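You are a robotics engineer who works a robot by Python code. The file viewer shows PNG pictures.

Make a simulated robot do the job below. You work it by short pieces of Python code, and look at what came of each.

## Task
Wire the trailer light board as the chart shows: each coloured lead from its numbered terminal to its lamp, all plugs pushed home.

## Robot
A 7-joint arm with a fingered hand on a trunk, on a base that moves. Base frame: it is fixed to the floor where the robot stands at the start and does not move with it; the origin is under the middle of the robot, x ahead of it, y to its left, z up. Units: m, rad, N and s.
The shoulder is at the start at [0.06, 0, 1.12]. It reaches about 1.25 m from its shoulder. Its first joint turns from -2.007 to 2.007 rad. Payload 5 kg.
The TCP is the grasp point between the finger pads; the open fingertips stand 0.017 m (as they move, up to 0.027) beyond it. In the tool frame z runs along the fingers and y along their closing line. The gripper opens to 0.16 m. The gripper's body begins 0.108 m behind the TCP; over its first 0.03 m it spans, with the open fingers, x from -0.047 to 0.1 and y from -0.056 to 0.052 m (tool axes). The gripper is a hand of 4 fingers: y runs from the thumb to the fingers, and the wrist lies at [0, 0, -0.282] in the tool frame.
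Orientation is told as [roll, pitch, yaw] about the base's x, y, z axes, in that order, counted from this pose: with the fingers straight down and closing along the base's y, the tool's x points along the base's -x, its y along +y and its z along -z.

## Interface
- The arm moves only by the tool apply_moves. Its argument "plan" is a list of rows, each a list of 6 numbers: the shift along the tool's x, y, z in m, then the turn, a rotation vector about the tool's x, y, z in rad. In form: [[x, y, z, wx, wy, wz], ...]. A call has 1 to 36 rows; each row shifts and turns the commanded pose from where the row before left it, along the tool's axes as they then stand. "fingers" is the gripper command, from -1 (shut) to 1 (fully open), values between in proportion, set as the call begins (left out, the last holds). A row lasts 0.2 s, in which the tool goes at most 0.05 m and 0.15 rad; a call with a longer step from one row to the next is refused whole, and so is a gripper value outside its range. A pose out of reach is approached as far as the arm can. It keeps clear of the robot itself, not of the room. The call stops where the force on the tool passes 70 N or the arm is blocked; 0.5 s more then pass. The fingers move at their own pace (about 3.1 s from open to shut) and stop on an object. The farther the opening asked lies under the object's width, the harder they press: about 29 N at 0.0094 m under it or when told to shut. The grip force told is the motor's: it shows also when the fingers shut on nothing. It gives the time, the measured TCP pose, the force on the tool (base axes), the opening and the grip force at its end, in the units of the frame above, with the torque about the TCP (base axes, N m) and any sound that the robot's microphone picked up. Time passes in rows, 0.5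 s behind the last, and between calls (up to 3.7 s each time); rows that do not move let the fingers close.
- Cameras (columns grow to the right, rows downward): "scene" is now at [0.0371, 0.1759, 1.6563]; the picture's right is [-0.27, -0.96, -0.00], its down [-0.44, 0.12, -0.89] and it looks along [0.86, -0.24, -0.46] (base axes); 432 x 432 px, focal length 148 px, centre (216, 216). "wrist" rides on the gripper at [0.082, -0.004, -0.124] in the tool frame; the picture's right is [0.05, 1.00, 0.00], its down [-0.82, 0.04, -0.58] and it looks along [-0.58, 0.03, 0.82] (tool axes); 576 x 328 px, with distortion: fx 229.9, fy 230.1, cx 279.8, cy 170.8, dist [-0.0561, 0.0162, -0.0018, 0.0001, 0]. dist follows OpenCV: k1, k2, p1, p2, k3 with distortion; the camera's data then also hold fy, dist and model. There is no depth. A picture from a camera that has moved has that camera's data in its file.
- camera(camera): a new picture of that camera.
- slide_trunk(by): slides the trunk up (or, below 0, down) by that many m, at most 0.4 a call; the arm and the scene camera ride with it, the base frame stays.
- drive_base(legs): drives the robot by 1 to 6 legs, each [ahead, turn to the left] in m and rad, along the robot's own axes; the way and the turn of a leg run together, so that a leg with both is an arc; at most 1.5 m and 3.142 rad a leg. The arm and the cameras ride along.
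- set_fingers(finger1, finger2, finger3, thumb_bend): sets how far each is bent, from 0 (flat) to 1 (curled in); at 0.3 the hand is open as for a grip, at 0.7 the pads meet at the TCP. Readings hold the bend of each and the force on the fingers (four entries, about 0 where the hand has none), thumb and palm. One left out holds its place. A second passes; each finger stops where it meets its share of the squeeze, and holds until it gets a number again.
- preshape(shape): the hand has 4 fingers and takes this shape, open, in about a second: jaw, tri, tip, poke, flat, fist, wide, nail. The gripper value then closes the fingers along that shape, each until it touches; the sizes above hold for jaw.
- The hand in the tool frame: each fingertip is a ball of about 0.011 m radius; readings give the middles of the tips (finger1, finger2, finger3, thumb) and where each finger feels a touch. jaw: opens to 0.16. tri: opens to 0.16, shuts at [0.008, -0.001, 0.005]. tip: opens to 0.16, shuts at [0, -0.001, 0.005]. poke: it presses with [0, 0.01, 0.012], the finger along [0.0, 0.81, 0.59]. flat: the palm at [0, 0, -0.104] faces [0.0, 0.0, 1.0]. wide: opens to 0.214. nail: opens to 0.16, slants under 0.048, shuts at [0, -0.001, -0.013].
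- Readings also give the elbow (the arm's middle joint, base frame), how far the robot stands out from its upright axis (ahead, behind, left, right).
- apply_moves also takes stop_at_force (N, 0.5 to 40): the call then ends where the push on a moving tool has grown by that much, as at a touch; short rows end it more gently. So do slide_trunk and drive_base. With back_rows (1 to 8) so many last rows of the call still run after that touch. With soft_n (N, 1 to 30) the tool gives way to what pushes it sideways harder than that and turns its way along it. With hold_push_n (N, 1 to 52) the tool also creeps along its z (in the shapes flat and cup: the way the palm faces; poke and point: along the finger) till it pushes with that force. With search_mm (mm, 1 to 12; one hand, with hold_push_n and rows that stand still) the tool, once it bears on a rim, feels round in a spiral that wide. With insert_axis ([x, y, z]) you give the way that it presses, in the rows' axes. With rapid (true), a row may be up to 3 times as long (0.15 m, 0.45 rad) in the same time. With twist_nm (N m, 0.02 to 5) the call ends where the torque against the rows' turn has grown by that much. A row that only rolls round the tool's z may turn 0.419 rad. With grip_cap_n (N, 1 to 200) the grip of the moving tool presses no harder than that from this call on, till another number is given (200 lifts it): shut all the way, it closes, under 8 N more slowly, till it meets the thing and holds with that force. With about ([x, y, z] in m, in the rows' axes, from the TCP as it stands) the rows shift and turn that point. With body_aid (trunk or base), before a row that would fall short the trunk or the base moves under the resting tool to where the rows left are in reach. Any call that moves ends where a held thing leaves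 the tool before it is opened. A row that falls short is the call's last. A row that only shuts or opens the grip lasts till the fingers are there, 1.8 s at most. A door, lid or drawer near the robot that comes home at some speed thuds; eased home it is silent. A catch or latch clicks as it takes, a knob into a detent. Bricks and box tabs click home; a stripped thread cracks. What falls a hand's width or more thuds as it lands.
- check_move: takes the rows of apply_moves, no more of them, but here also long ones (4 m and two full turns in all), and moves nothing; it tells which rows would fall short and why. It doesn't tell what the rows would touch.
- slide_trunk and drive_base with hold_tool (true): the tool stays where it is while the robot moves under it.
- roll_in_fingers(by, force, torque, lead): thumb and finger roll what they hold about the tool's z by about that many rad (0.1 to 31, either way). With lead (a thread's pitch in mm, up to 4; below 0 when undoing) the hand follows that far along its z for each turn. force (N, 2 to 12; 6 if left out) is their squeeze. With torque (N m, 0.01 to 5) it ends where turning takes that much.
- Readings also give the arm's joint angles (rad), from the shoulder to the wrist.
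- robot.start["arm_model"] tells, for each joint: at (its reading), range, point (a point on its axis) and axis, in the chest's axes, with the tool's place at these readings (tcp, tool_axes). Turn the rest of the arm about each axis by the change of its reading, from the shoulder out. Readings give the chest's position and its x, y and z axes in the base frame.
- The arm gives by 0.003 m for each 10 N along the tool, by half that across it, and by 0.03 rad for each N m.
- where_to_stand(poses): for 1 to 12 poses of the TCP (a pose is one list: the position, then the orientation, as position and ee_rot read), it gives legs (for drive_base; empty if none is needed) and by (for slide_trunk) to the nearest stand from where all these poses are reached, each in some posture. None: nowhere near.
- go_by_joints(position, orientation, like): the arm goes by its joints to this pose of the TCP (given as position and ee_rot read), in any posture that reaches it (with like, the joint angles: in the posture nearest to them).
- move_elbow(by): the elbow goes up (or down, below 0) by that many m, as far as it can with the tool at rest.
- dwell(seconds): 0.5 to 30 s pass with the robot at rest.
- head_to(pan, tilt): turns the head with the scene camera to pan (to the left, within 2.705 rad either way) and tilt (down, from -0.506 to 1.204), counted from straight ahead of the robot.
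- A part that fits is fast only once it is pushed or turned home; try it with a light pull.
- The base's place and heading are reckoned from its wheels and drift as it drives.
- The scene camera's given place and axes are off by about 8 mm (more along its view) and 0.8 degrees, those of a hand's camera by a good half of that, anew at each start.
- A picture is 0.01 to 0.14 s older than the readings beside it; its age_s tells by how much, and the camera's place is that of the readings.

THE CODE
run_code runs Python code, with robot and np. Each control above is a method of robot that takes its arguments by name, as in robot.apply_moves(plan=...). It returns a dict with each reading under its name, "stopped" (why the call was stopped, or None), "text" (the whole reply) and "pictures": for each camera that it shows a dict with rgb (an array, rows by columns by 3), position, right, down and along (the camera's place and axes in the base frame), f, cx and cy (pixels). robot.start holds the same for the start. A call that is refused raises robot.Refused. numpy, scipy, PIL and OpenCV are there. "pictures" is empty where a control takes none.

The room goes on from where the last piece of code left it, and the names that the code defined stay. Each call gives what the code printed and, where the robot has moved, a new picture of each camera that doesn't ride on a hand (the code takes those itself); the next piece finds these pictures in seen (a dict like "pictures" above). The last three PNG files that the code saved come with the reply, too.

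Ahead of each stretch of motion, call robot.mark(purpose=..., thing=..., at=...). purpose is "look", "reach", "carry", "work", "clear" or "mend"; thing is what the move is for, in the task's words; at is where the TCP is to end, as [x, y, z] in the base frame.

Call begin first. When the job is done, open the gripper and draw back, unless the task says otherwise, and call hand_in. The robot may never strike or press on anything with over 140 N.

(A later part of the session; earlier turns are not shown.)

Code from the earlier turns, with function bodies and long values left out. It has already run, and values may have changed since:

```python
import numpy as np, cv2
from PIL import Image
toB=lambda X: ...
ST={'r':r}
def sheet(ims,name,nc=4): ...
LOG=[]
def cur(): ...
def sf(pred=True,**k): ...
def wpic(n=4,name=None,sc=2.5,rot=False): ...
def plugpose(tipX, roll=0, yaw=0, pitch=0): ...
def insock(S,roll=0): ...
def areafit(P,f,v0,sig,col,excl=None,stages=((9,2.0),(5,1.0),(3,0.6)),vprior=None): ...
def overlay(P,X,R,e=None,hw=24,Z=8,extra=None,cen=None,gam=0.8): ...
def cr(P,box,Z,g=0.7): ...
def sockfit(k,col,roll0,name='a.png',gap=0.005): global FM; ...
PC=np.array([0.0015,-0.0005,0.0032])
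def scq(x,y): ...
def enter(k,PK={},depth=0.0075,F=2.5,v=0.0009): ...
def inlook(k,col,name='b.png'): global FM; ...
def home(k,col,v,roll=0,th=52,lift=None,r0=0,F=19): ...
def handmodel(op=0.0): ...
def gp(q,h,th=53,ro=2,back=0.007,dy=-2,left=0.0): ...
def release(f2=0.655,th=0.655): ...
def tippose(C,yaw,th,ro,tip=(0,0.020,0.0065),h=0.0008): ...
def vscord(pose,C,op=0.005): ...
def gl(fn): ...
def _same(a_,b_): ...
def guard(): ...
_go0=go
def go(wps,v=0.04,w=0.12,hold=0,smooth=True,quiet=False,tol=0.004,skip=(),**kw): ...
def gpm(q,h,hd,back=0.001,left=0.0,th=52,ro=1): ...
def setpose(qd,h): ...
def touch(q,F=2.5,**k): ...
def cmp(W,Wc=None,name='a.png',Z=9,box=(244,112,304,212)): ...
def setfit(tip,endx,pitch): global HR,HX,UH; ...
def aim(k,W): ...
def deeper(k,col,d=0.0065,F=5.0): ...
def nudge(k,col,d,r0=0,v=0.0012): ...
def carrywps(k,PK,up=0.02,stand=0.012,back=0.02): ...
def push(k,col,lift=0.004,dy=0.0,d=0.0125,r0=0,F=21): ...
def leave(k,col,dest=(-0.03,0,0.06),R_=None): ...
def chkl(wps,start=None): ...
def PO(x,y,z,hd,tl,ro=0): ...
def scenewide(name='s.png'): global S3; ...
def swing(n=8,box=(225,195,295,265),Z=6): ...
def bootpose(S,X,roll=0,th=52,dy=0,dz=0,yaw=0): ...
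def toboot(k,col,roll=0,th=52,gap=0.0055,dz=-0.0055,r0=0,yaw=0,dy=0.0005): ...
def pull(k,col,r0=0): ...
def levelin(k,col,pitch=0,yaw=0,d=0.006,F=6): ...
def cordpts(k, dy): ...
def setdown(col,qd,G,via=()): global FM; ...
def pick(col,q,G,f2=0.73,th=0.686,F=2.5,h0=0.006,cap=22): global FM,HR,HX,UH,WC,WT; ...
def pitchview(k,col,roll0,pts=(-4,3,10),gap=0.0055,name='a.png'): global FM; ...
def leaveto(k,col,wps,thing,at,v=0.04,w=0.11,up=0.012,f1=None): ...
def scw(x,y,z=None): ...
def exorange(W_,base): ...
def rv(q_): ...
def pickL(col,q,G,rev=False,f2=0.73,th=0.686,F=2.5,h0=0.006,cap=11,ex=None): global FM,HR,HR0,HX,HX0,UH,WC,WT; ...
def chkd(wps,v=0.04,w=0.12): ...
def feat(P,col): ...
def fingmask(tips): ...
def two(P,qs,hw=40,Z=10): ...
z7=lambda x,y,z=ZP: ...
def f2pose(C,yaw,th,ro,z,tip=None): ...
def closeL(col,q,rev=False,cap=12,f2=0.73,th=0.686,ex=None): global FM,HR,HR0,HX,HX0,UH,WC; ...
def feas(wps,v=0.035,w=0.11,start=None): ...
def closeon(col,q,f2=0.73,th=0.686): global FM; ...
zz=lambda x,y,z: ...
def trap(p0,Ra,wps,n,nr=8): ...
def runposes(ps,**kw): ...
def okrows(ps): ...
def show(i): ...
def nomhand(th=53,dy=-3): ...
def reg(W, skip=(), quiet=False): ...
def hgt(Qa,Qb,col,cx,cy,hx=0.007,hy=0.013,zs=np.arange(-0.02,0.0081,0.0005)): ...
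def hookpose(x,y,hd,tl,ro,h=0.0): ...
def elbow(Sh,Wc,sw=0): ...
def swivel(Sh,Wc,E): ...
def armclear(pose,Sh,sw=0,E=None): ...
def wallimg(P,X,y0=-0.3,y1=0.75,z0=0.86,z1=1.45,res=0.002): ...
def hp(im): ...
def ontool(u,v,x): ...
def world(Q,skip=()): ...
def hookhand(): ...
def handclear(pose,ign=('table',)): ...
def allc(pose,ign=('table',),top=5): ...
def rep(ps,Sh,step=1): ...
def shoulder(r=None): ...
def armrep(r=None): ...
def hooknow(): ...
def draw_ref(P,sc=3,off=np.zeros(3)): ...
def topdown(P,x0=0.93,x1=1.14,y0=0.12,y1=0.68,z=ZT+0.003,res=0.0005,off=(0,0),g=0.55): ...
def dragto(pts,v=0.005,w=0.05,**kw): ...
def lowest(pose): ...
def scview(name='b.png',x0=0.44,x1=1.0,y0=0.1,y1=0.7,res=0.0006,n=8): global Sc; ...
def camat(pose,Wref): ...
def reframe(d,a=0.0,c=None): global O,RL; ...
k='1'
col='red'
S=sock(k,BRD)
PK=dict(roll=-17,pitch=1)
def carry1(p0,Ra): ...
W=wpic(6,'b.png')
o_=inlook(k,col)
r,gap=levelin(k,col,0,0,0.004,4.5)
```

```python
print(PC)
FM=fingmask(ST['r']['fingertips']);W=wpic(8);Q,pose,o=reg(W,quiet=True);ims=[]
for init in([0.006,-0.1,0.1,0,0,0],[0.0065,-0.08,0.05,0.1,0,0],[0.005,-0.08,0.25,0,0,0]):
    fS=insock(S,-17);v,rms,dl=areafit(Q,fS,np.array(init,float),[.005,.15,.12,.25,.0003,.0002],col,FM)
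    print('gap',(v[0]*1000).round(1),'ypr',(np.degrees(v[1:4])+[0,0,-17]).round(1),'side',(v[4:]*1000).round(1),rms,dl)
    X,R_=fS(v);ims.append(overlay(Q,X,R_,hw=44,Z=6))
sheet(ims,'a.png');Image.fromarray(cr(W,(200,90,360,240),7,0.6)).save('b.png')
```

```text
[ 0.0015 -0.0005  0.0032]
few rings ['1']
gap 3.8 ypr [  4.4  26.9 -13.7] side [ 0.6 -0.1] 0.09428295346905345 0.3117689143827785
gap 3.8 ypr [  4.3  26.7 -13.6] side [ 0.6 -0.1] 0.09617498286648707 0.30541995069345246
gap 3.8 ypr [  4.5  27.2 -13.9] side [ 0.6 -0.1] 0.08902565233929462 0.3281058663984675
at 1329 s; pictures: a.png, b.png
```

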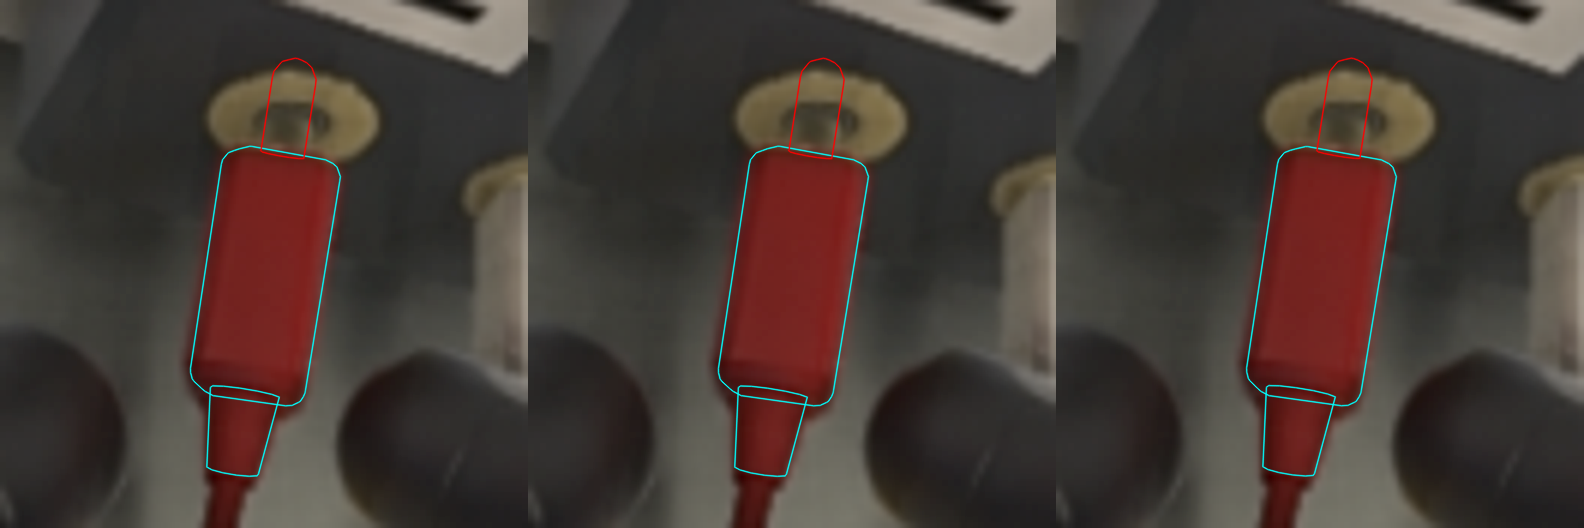

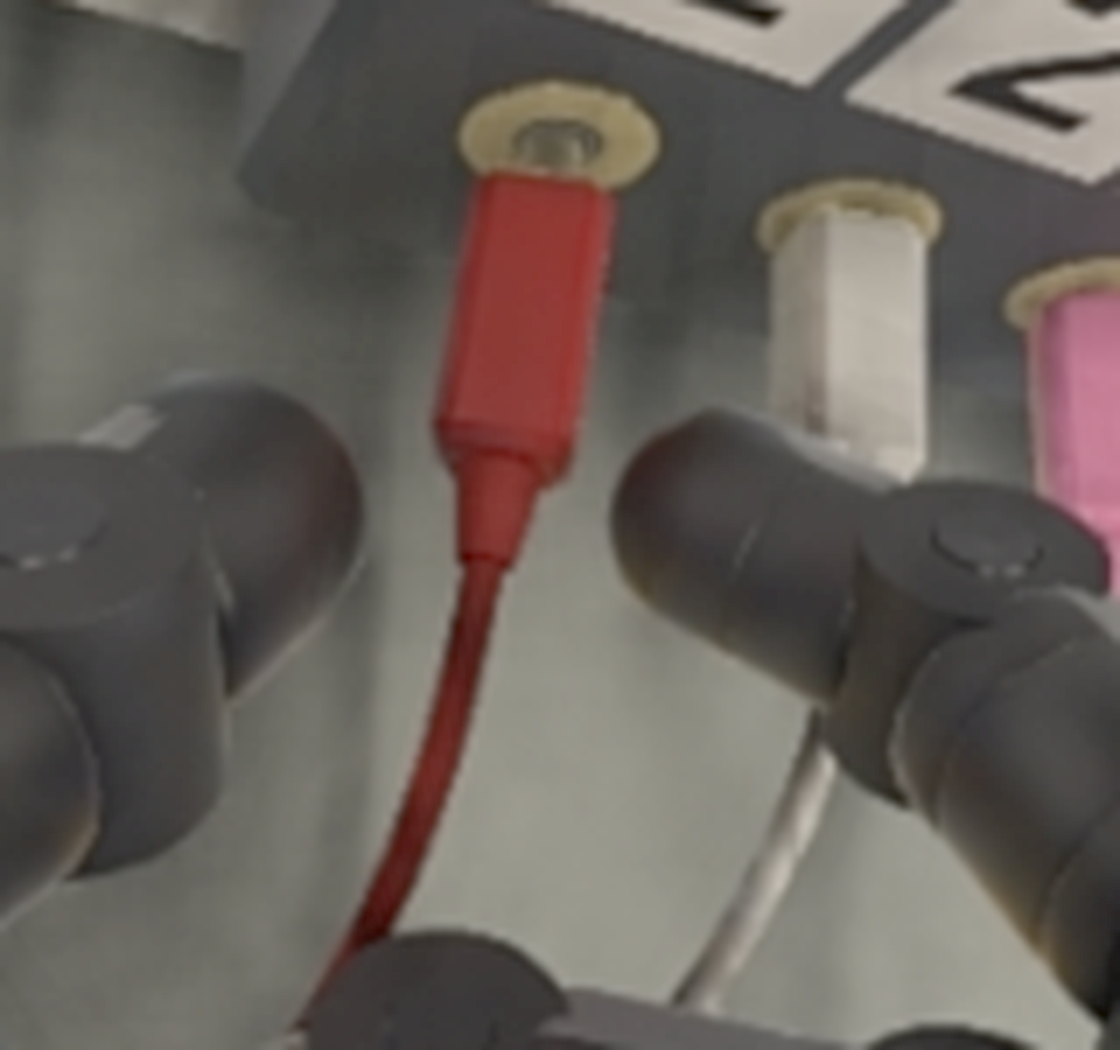

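```python
ims=[]
for pt in(4,9,14,20):
    fS=insock(S,-17);v,rms,dl=areafit(Q,fS,np.array([0.006,-0.05,np.radians(pt),0,0,0],float),[.005,.15,.0005,.25,.0003,.0004],col,FM)
    X,R_=fS(v);b=X-R_[:,0]*0.018
    print('gap',(v[0]*1000).round(1),'ypr',(np.degrees(v[1:4])+[0,0,-17]).round(1),'side',(v[4:]*1000).round(1),round(rms,3),round(dl,2),'boot mid-S',((b-S)*1000).round(1))
    ims.append(overlay(Q,X,R_,hw=40,Z=6))
sheet(ims,'a.png');print('PC-S',((pose[0]+pose[1]@PC-S)*1000).round(1))
print([(r_['t'],r_['finger forces'],r_['fingertips'][1][1],r_['fingertips'][3][1]) for r_,_,_ in LOG[-8:]])
```

```text
gap 5.3 ypr [-5.   4.  -9.6] side [ 0.5 -0.6] 0.129 -0.3 boot mid-S [-36.1   3.7  -3.1]
gap 4.8 ypr [-3.2  9.  -8.8] side [ 0.5 -0.5] 0.123 -0.24 boot mid-S [-35.3   2.4  -6.1]
gap 4.3 ypr [-1.1 14.  -9.4] side [ 0.6 -0.5] 0.115 -0.12 boot mid-S [-34.3   1.2  -9. ]
gap 3.9 ypr [  1.3  20.  -10.5] side [ 0.5 -0.5] 0.102 0.05 boot mid-S [-32.8  -0.3 -12.4]
PC-S [-37.6   0.6  -3.7]
[(1315.8, [0.0, 7.5, 0.0, 0.0, 8.6, 0.1], 0.0142, -0.0171), (1320.2, [0.0, 8.1, 0.0, 0.0, 7.8, 0.0], 0.015, -0.0156), (1321.5, [0.1, 7.9, 0.0, 0.0, 7.7, 0.1], 0.015, -0.0156), (1323.8, [0.0, 8.5, 0.1, 0.0, 7.9, 0.1], 0.015, -0.0156), (1325.2, [0.0, 8.6, 0.1, 0.0, 8.1, 0.1], 0.015, -0.0156), (1326.8, [0.0, 4.6, 0.1, 0.0, 2.4, 0.1], 0.0109, -0.0208), (1327.8, [0.0, 0.0, 0.1, 0.1, 0.0, 0.0], 0.0185, -0.0263), (1329.1, [0.1, 0.0, 0.0, 0.1, 0.1, 0.1], 0.0177, -0.0263)]
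at 1329 s; pictures: a.png
```

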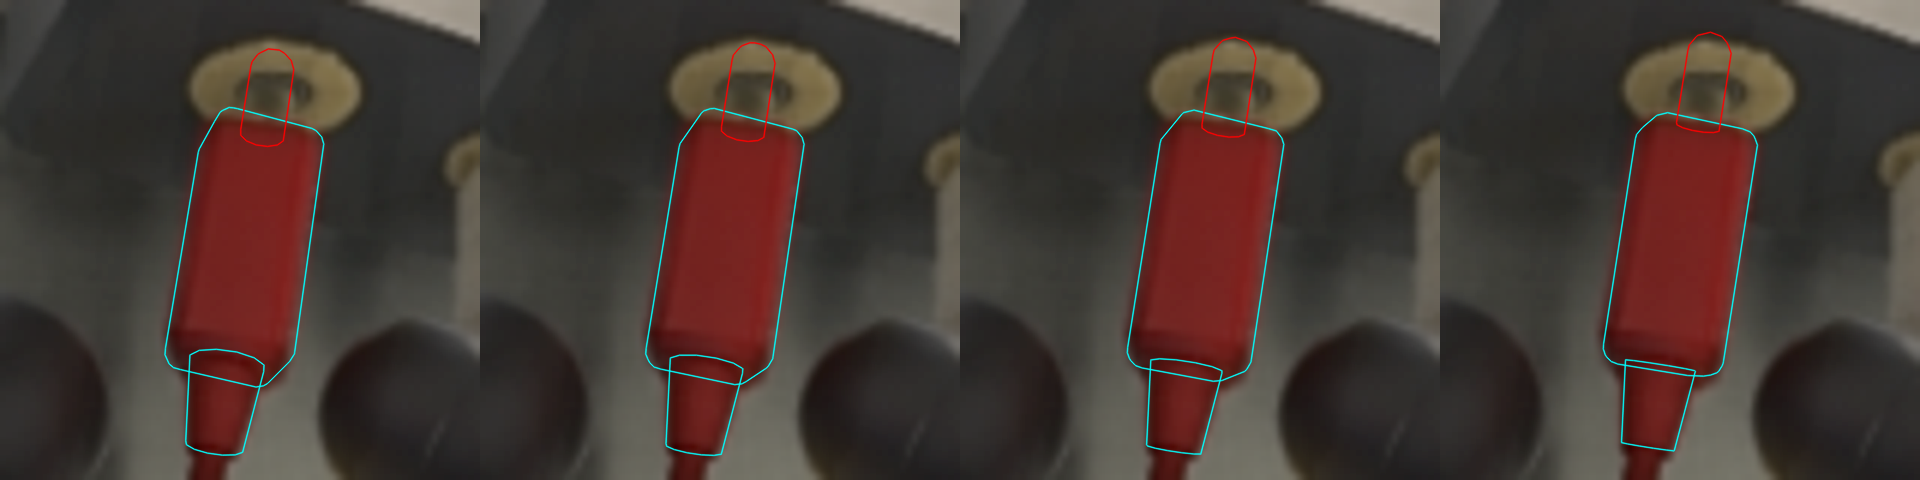

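```python
p0,R_=cur();r=go([(p0+[-0.0026,0.0012,0.0004],R_)],v=0.003,smooth=False,quiet=True,tol=0.007)
r=sf(finger2=0.745,thumb_bend=0.70)
v=sockfit(k,col,-20,gap=0.0055);W=wpic(6);Image.fromarray(cr(W,(200,90,360,240),7,0.6)).save('b.png')
```

```text
t 1331.0 p [0.8417 0.1634 0.893 ] F [-3.3 -1.3 -0.6] gap 0.1264 grip 9.4 ff [0.1, 6.6, 0.1, 0.0, 11.3, 0.0] q [0.372, 1.189, -0.361, 2.358, 0.276, -1.182, 1.578] stop None ['mean force: [-0.77, -2.01, 0.17]', 'touch: [-, [0.0058, 0.0044, 0.0131], -, [0.0058, -0.0084, 0.0101]]', 'stops so far: 1, the hardest at 83 N']
   [[0.0291, 0.1272, -0.0159], [0.0001, 0.0076, 0.0036], [-0.0301, -0.0267, -0.0537], [0.0002, -0.0105, 0.004]] [0.0, 0.72, 1.0, 0.36]
few rings ['1']
1 gap 5.4 yaw,pitch,roll [ -5.7   5.3 -16.1] side 0.0 rms 0.07 dil 0.44 PC-S [-41.4   1.2  -4. ] rings 1
at 1331 s; pictures: scene, a.png, b.png
```

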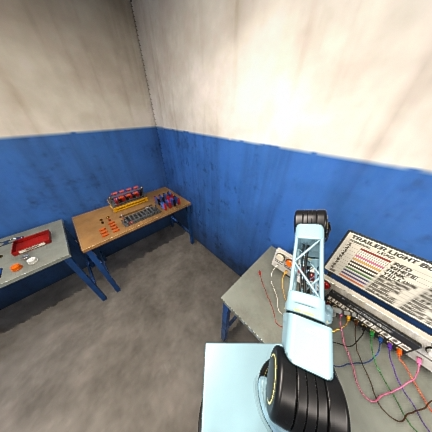

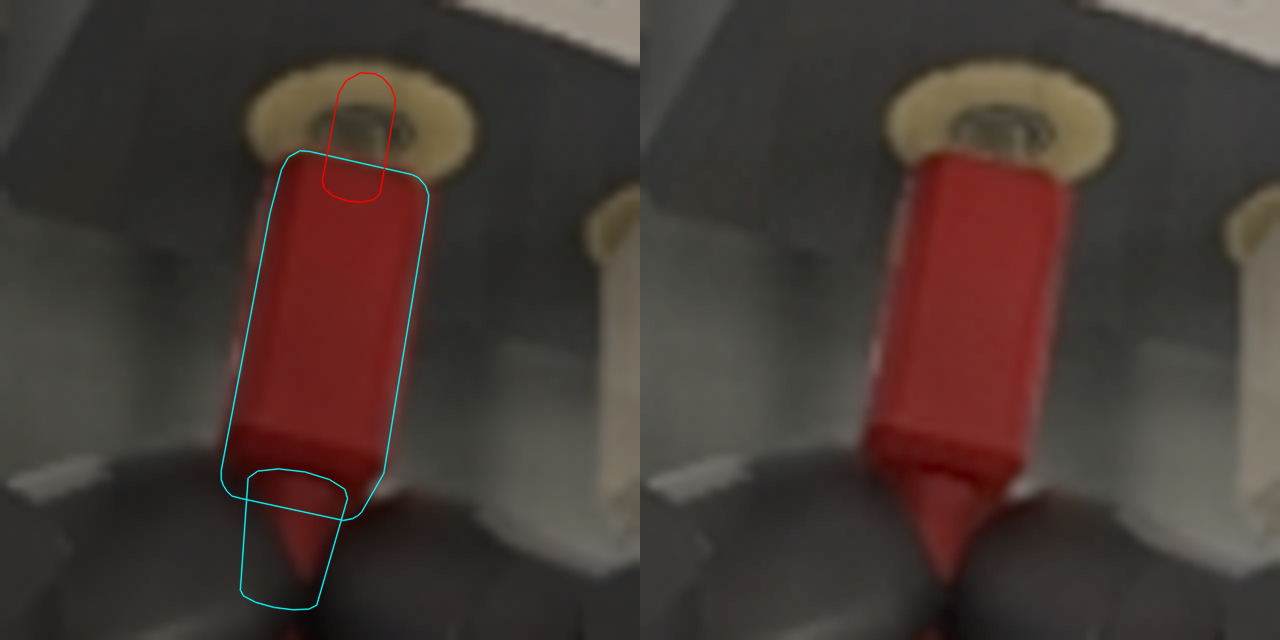

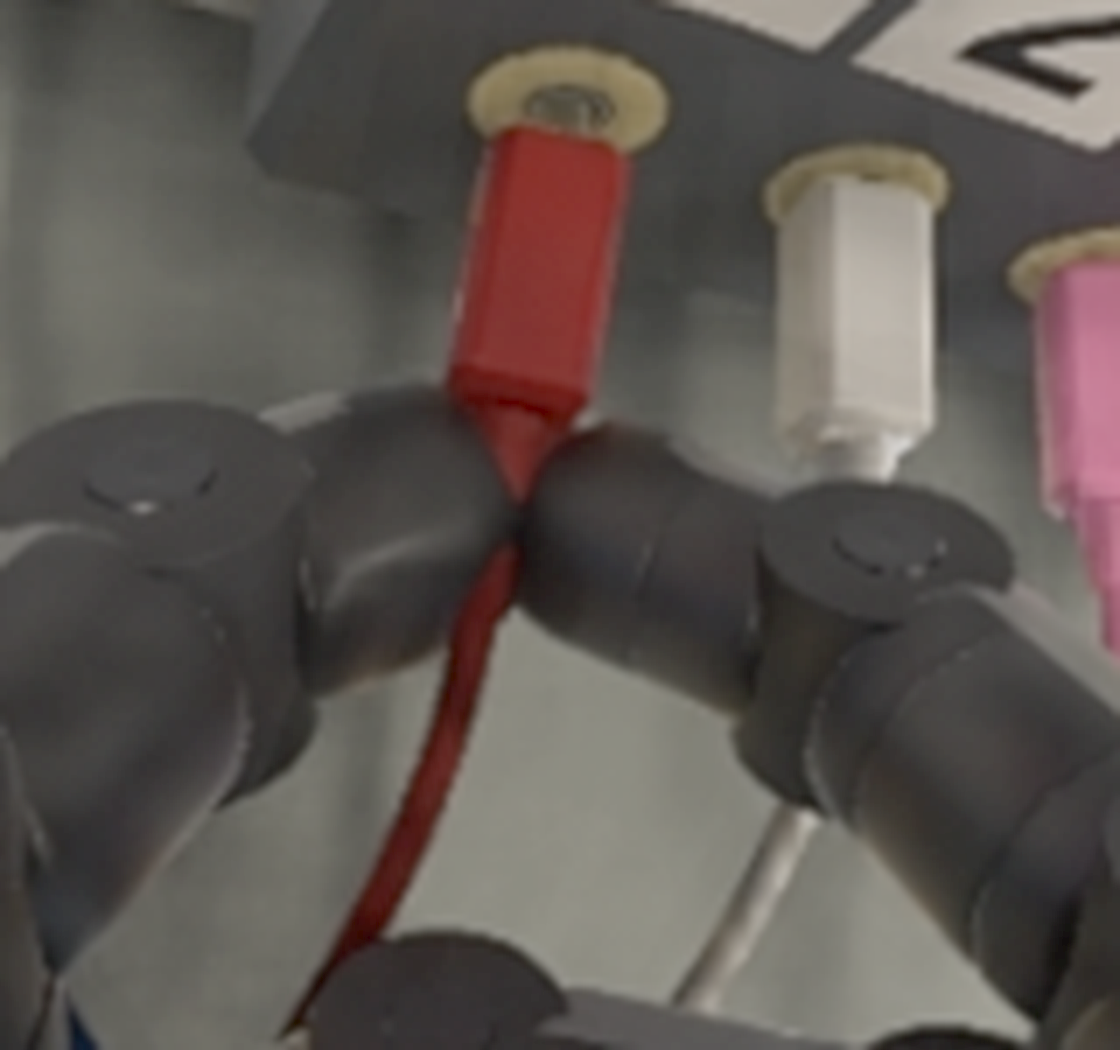

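```python
r0=-17
r,v,snap=push(k,col,lift=0.002,dy=-0.0035,r0=r0,d=0.014,F=23)
```

```text
no snap [-7.   0.8 -0.8] [0.0, 2.9, 0.1, 0.0, 11.5, 0.1] True ['touch: [-, [0.006, -0.0011, 0.0104], -, [0.0055, -0.0146, 0.011]]']
few rings ['1']
1 gap 5.6 yaw,pitch,roll [ -9.6   4.9 -12.2] side -0.0 rms 0.07 dil 0.48 PC-S [-40.3  -1.3  -2.3] rings 1
at 1334 s; pictures: scene, a.png
```

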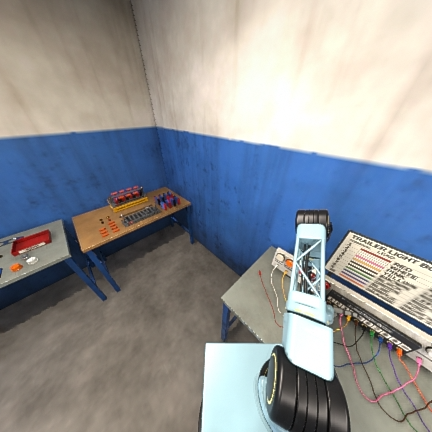

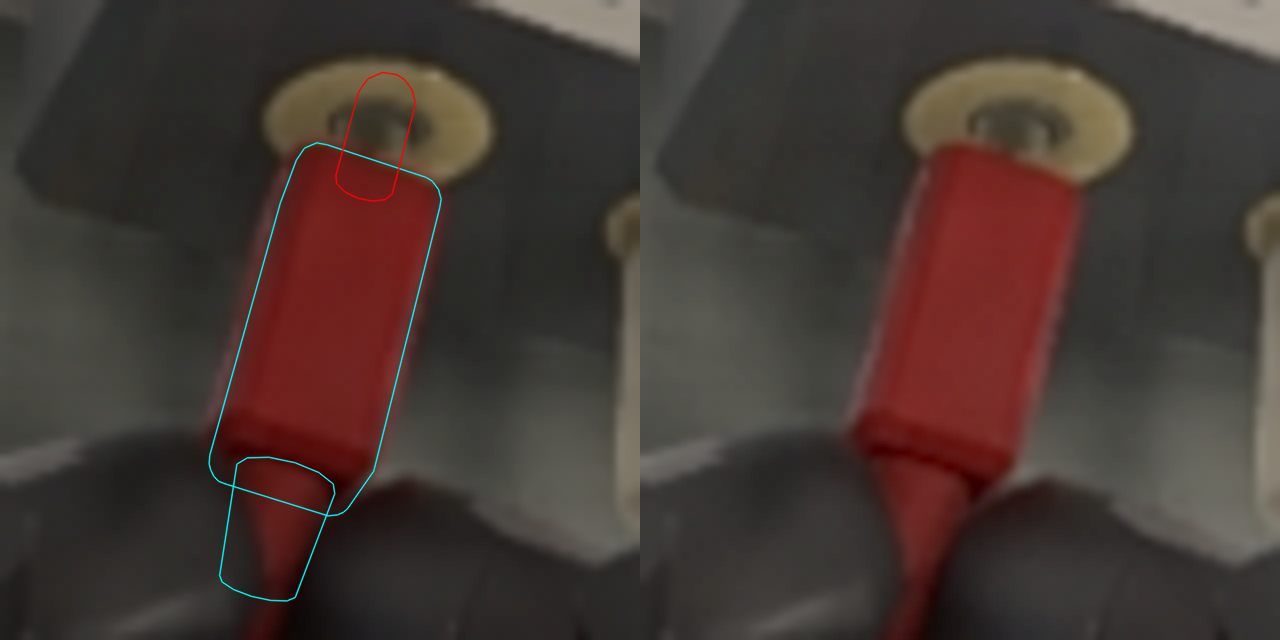

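```python
print(ST['r']['fingertips'],ST['r']['text'].split('\n')[-1])
p0,R_=cur();r=_go0([(p0+[-0.0015,-0.002,0.001],R_),(p0+[-0.0015,-0.0062,0.003],R_)],v=0.002,smooth=False)
print(r['fingertips']);v=sockfit(k,col,-14,gap=0.0055)
```

```text
[[0.0291, 0.1272, -0.0159], [0.001, 0.0043, 0.0017], [-0.0301, -0.0267, -0.0537], [0.0001, -0.0163, 0.0039]] stopped in row 12: the force on the tool changed by as much as was asked; the commanded pose now lies on the row's line, as far along as the tool got
t 1335.2 p [0.8421 0.154  0.8964] F [-3.2  1.1 -2.1] gap 0.1365 grip 3.5 ff [0.1, 0.1, 0.0, 0.0, 7.7, 0.0] q [0.389, 1.18, -0.374, 2.365, 0.241, -1.185, 1.574] stop None ['touch: [-, -, -, [0.0053, -0.0179, 0.0095]]', "joints allow a turn about the tool's z of: [2.967, -2.618]", 'stops so far: 1, the hardest at 83 N']
  est [0.8423 0.1535 0.8965] err [ 0.0001  0.0009 -0.0004] 0.0017
[[0.0291, 0.1272, -0.0159], [-0.0006, 0.0013, -0.0001], [-0.0301, -0.0267, -0.0537], [0.0005, -0.021, 0.0034]]
few rings ['1']
1 gap 5.7 yaw,pitch,roll [-8.8 -3.9 -3.8] side 0.0 rms 0.1 dil -0.37 PC-S [-40.2  -7.2  -0.1] rings 1
at 1335 s; pictures: scene, a.png
```

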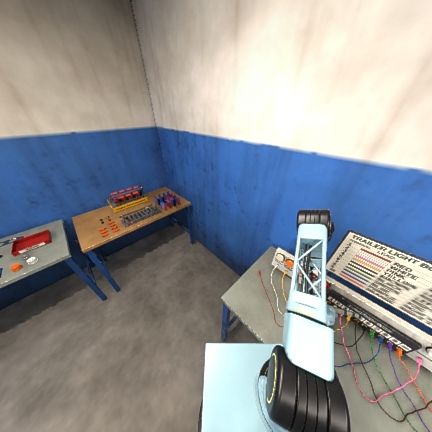

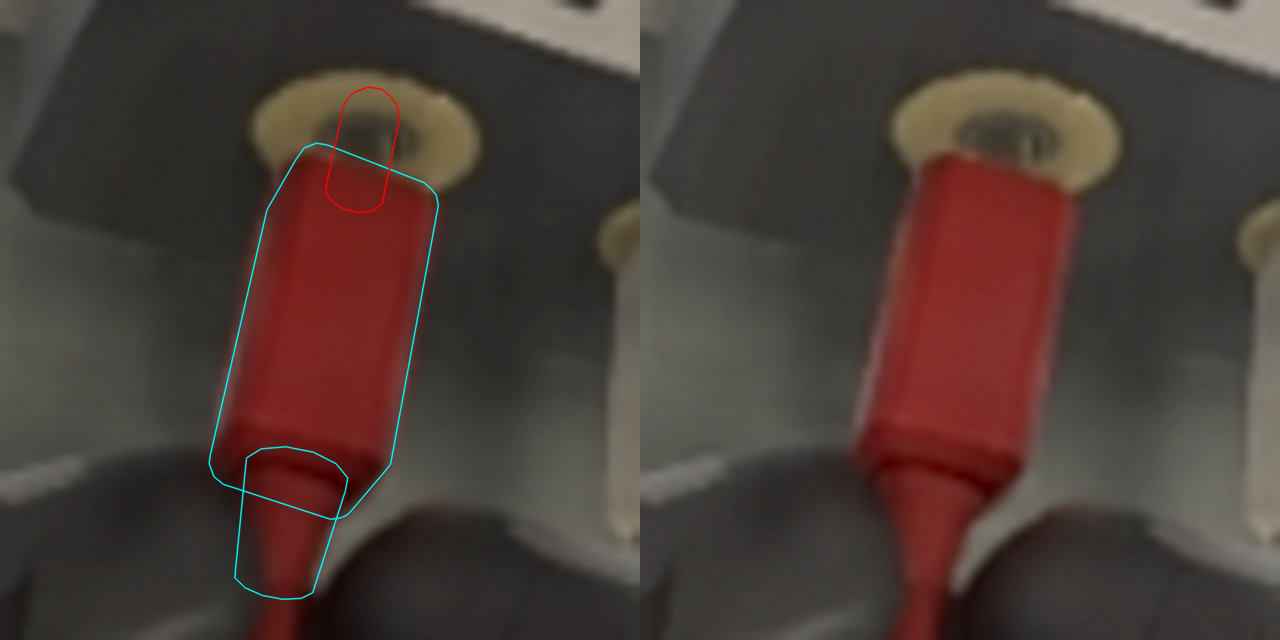

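```python
robot.mark(purpose='mend',thing='red lead plug in terminal 1',at=[float(x) for x in toB(bootpose(S,-0.0425,-24,52,0.003,-0.003)[0])])
r=release(0.665,0.645);print(r['fingertips'],r['finger forces'])
r=go([bootpose(S,-0.0425,-24,52,0.003,-0.003)],v=0.005,w=0.07,quiet=True,tol=0.007);print(r['fingertips'],r['finger forces'])
v=sockfit(k,col,-14,gap=0.0055);W=wpic(6);Image.fromarray(cr(W,(200,90,360,240),7,0.6)).save('b.png')
```

```text
[[0.0291, 0.1272, -0.0159], [-0.0003, 0.0199, 0.0066], [-0.0301, -0.0267, -0.0537], [-0.0001, -0.0229, 0.0071]] [0.0, 3.7, 0.1, 0.0, 0.8, 0.0]
[[0.0291, 0.1272, -0.0159], [-0.0004, 0.0181, 0.0062], [-0.0301, -0.0267, -0.0537], [0.0001, -0.0253, 0.0039]] [0.0, 0.0, 0.1, 0.0, 0.1, 0.0]
few rings ['1']
1 gap 4.5 yaw,pitch,roll [ 3.3  8.4 -1.5] side -1.1 rms 0.14 dil -0.52 PC-S [-41.1   1.1  -2.8] rings 1
at 1337 s; pictures: scene, a.png, b.png
```

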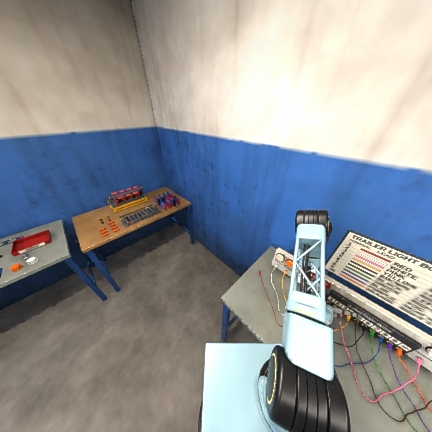

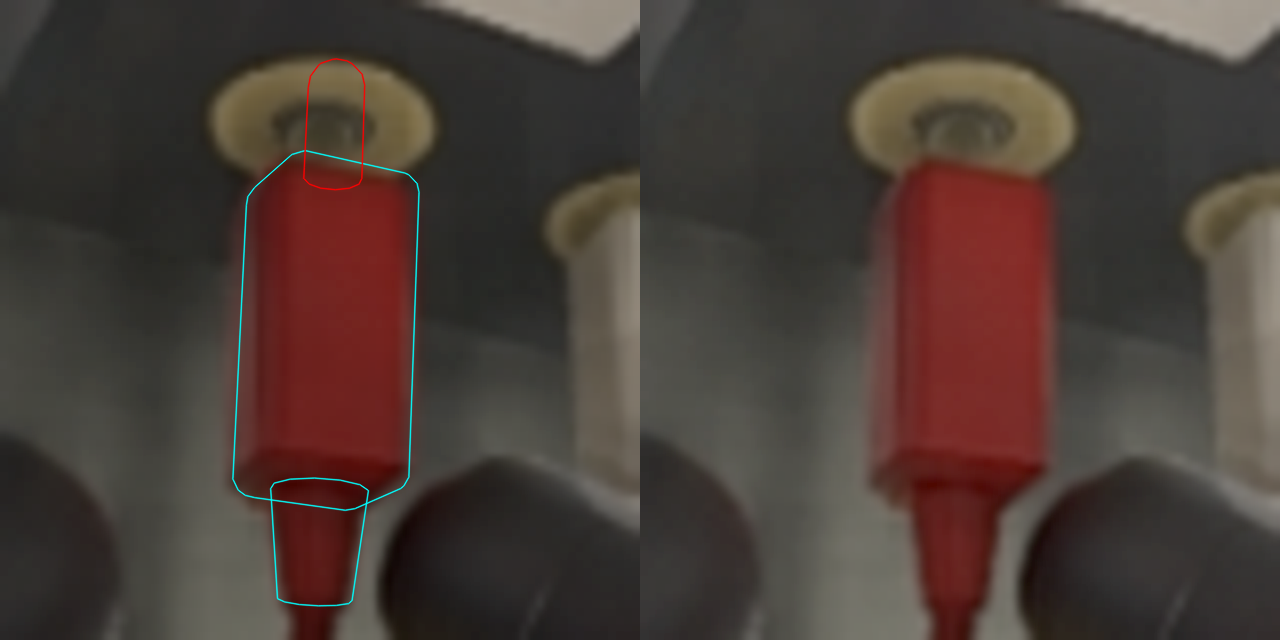

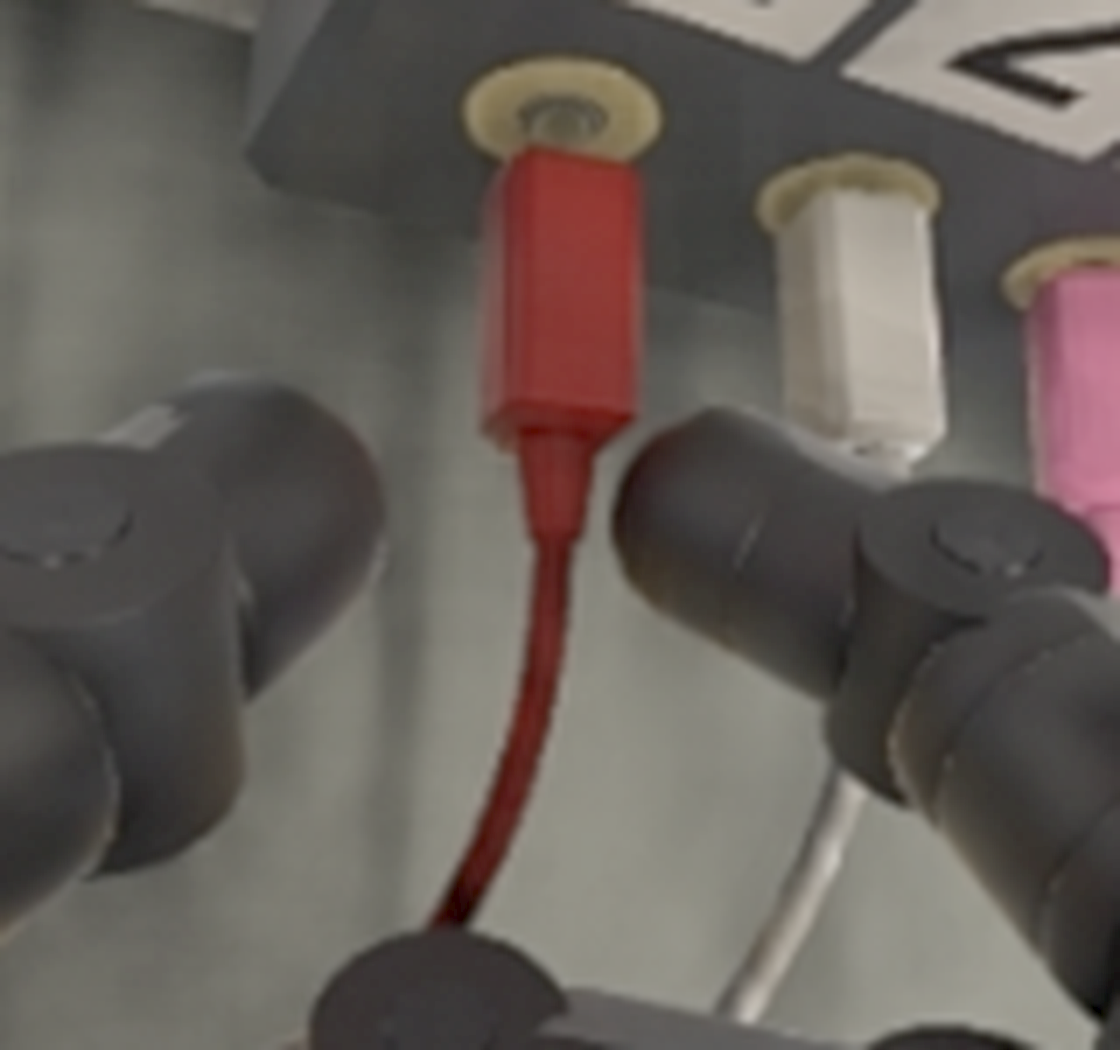

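```python
r=sf(finger2=0.745,thumb_bend=0.70)
v=sockfit(k,col,-4,gap=0.0055);W=wpic(6);Image.fromarray(cr(W,(200,90,360,240),7,0.6)).save('b.png')
```

```text
t 1338.6 p [0.842  0.1637 0.8928] F [0.  1.2 0.3] gap 0.131 grip 9.8 ff [0.0, 8.7, 0.0, 0.0, 10.6, 0.1] q [0.38, 1.185, -0.358, 2.361, 0.262, -1.194, 1.576] stop None ['mean force: [0.01, -0.26, -0.12]', 'touch: [-, [0.0027, 0.0029, 0.0064], -, [0.0039, -0.0072, 0.0099]]', 'stops so far: 1, the hardest at 83 N']
   [[0.0291, 0.1272, -0.0159], [0.0007, 0.0099, 0.0036], [-0.0301, -0.0267, -0.0537], [0.0005, -0.0147, 0.0058]] [0.0, 0.71, 1.0, 0.36]
few rings ['1']
1 gap 5.5 yaw,pitch,roll [ -2.9   8.  -16.7] side -0.1 rms 0.08 dil 0.34 PC-S [-41.5   2.1  -2.5] rings 1
at 1339 s; pictures: scene, a.png, b.png
```

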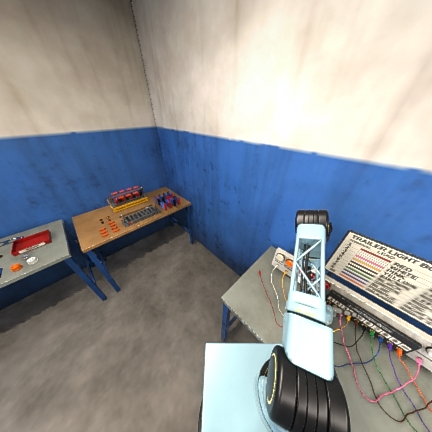

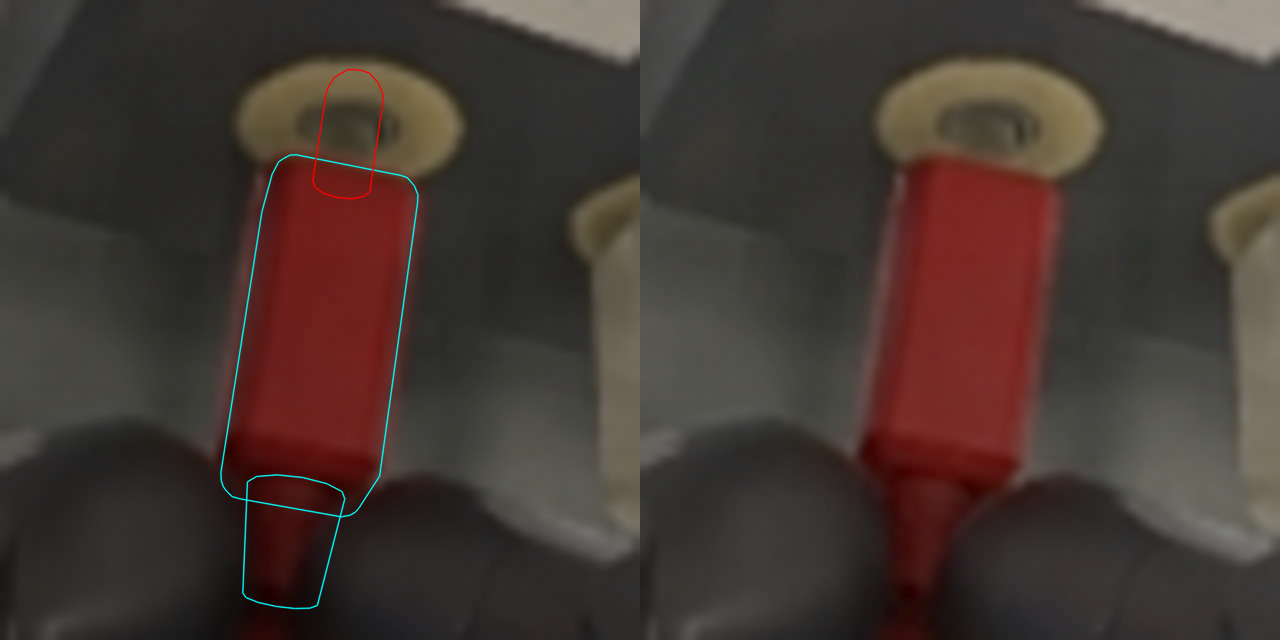

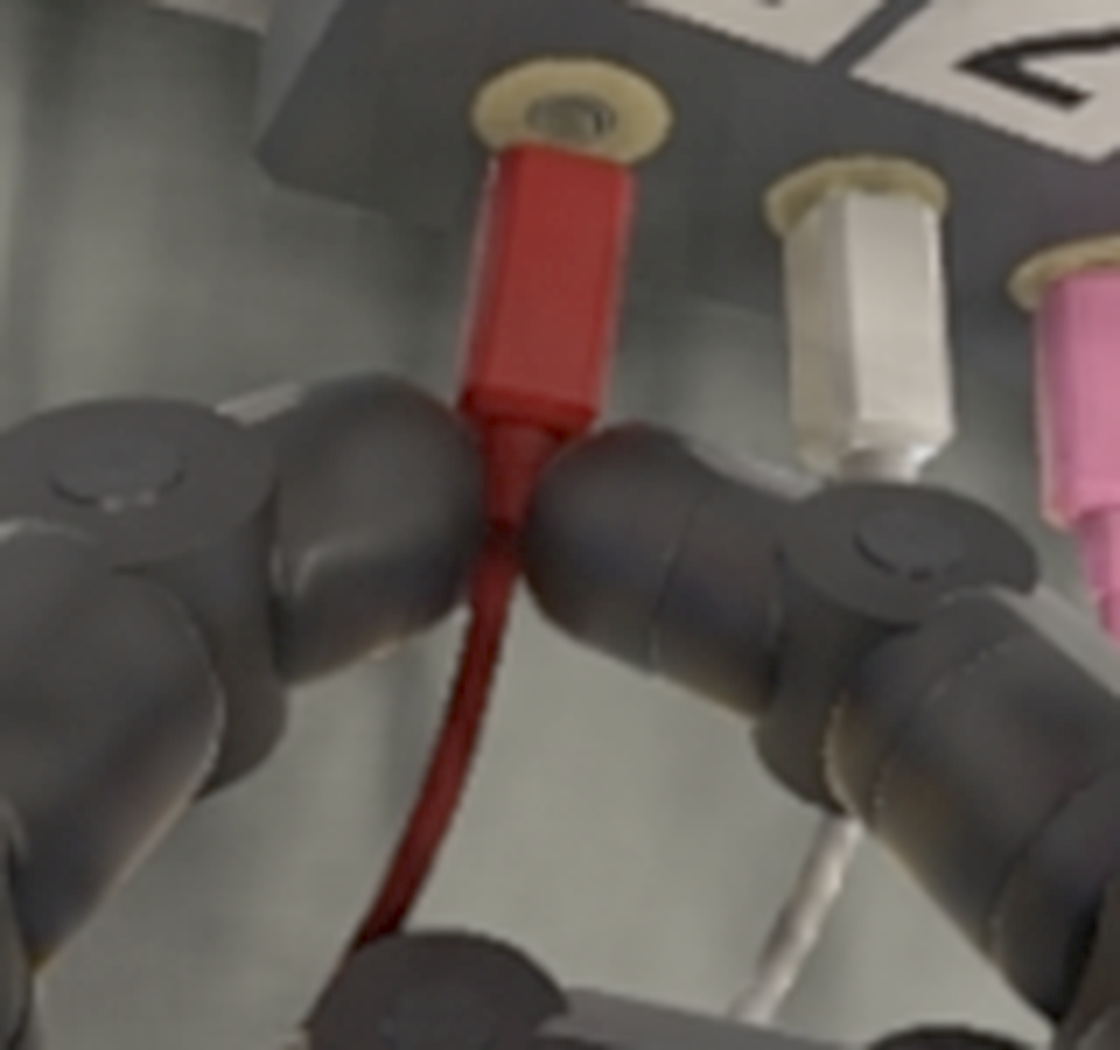

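```python
robot.mark(purpose='work',thing='red lead plug into terminal 1',at=[float(x) for x in toB(bootpose(S,-0.035,-24,52,-0.001,0.0)[0])])
p0,R_=cur();r=_go0([(p0+[0.0003,-0.0038,0.0032],R_)],v=0.0025,smooth=False);print(r['fingertips'])
v=sockfit(k,col,-17,gap=0.0055)
```

```text
t 1339.4 p [0.8398 0.1593 0.8962] F [-2.   2.9 -2.2] gap 0.1313 grip 9.7 ff [0.1, 6.2, 0.0, 0.0, 13.8, 0.1] q [0.382, 1.18, -0.363, 2.368, 0.257, -1.19, 1.573] stop None ['touch: [-, [0.0019, 0.0017, 0.003], -, [0.0037, -0.0075, 0.0125]]', "joints allow a turn about the tool's z of: [2.967, -2.618]", 'stops so far: 1, the hardest at 83 N']
  est [0.8417 0.1592 0.8966] err [-0.0028  0.0004 -0.0006] 0.0022
[[0.0291, 0.1272, -0.0159], [0.0007, 0.0099, 0.0036], [-0.0301, -0.0267, -0.0537], [0.0005, -0.0147, 0.0058]]
few rings ['1']
1 gap 5.7 yaw,pitch,roll [  1.    2.  -19.9] side -0.4 rms 0.06 dil 0.45 PC-S [-42.5  -1.3   1.1] rings 1
at 1339 s; pictures: scene, a.png
```

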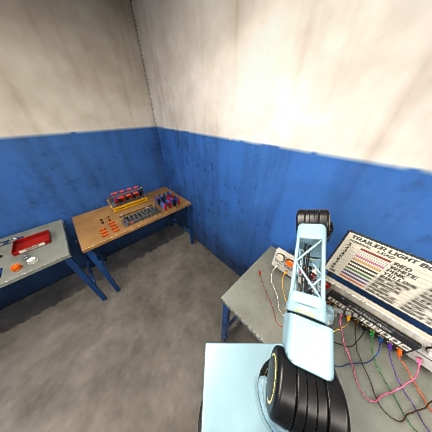

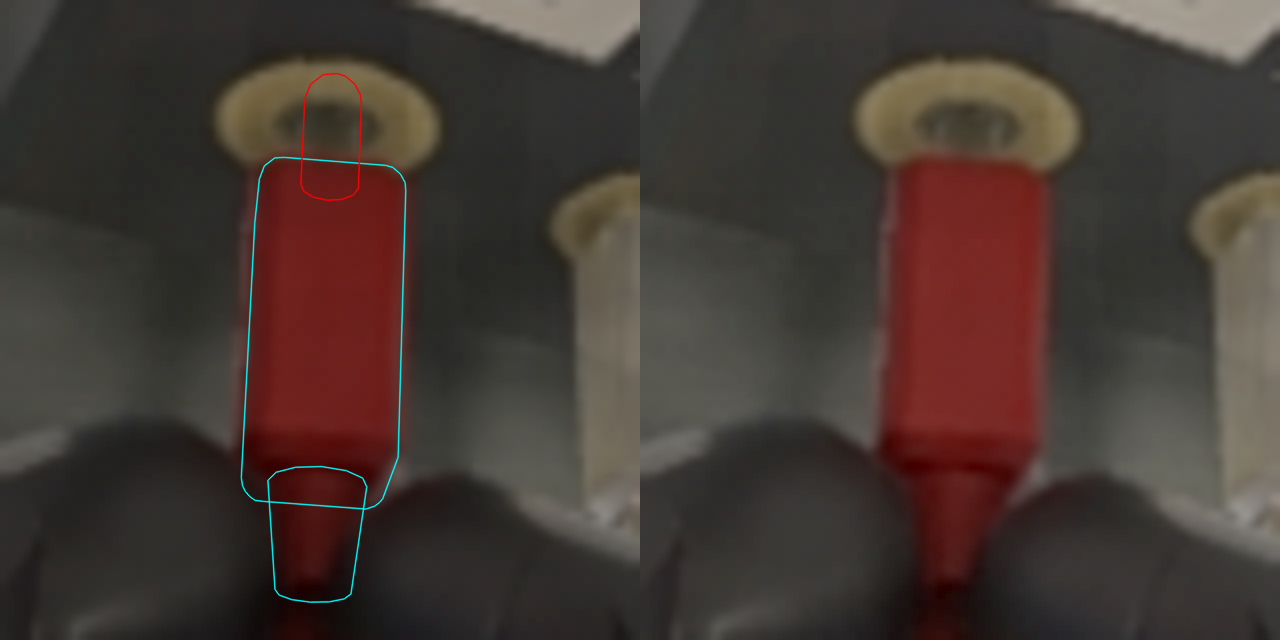

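```python
r,v,snap=push(k,col,lift=-0.0005,dy=0.0003,r0=-20,d=0.014,F=23);print(r['fingertips'])
```

```text
SNAP [-19.2   4.7  -4.9] [0.1, 8.5, 0.0, 0.0, 21.6, 0.1] False ['touch: [-, [0.0015, 0.0022, 0.0029], -, [0.0045, -0.0076, 0.0109]]', 'heard: snap']
few rings ['1']
1 gap 0.5 yaw,pitch,roll [ -1.3  -2.8 -19.3] side -0.2 rms 0.06 dil 0.17 PC-S [-34.3  -2.   -1.5] rings 1
[[0.0291, 0.1272, -0.0159], [0.0007, 0.0099, 0.0036], [-0.0301, -0.0267, -0.0537], [0.0007, -0.0145, 0.0052]]
at 1342 s; pictures: scene, a.png
```

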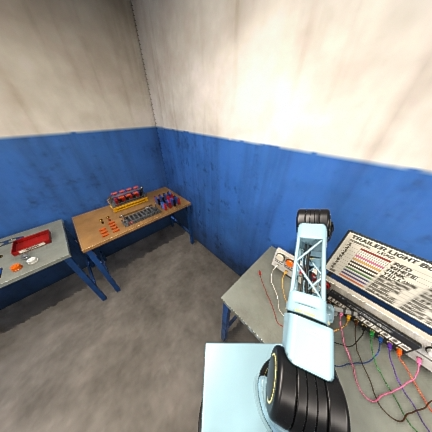

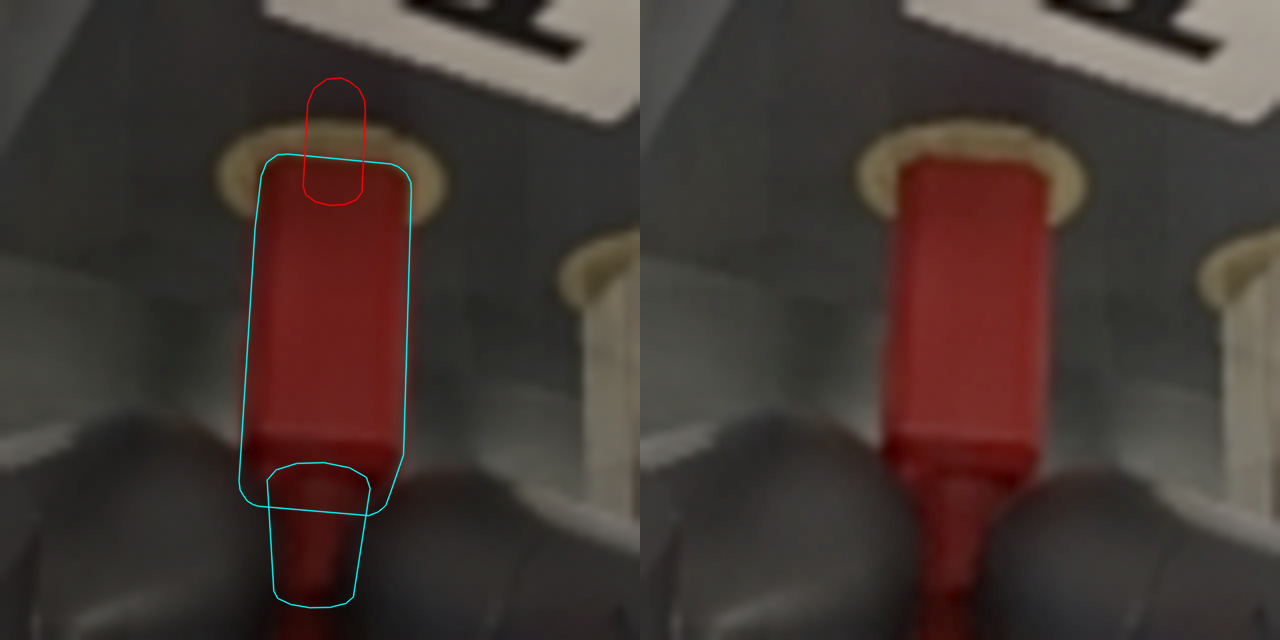

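```python
r,v=pull(k,col,-20)
W=wpic(6);Image.fromarray(cr(W,(230,90,430,220),7,0.6)).save('b.png')
scview('c.png')
```

```text
pull [ 2.2  2.4 -2.1] [0.1, 4.5, 0.0, 0.1, 9.7, 0.0] []
few rings ['1']
1 gap 0.4 yaw,pitch,roll [  0.   -1.2 -18.7] side -0.3 rms 0.07 dil 0.33 PC-S [-36.6  -2.    0.2] rings 1
at 1343 s; pictures: scene, a.png, b.png, c.png
```

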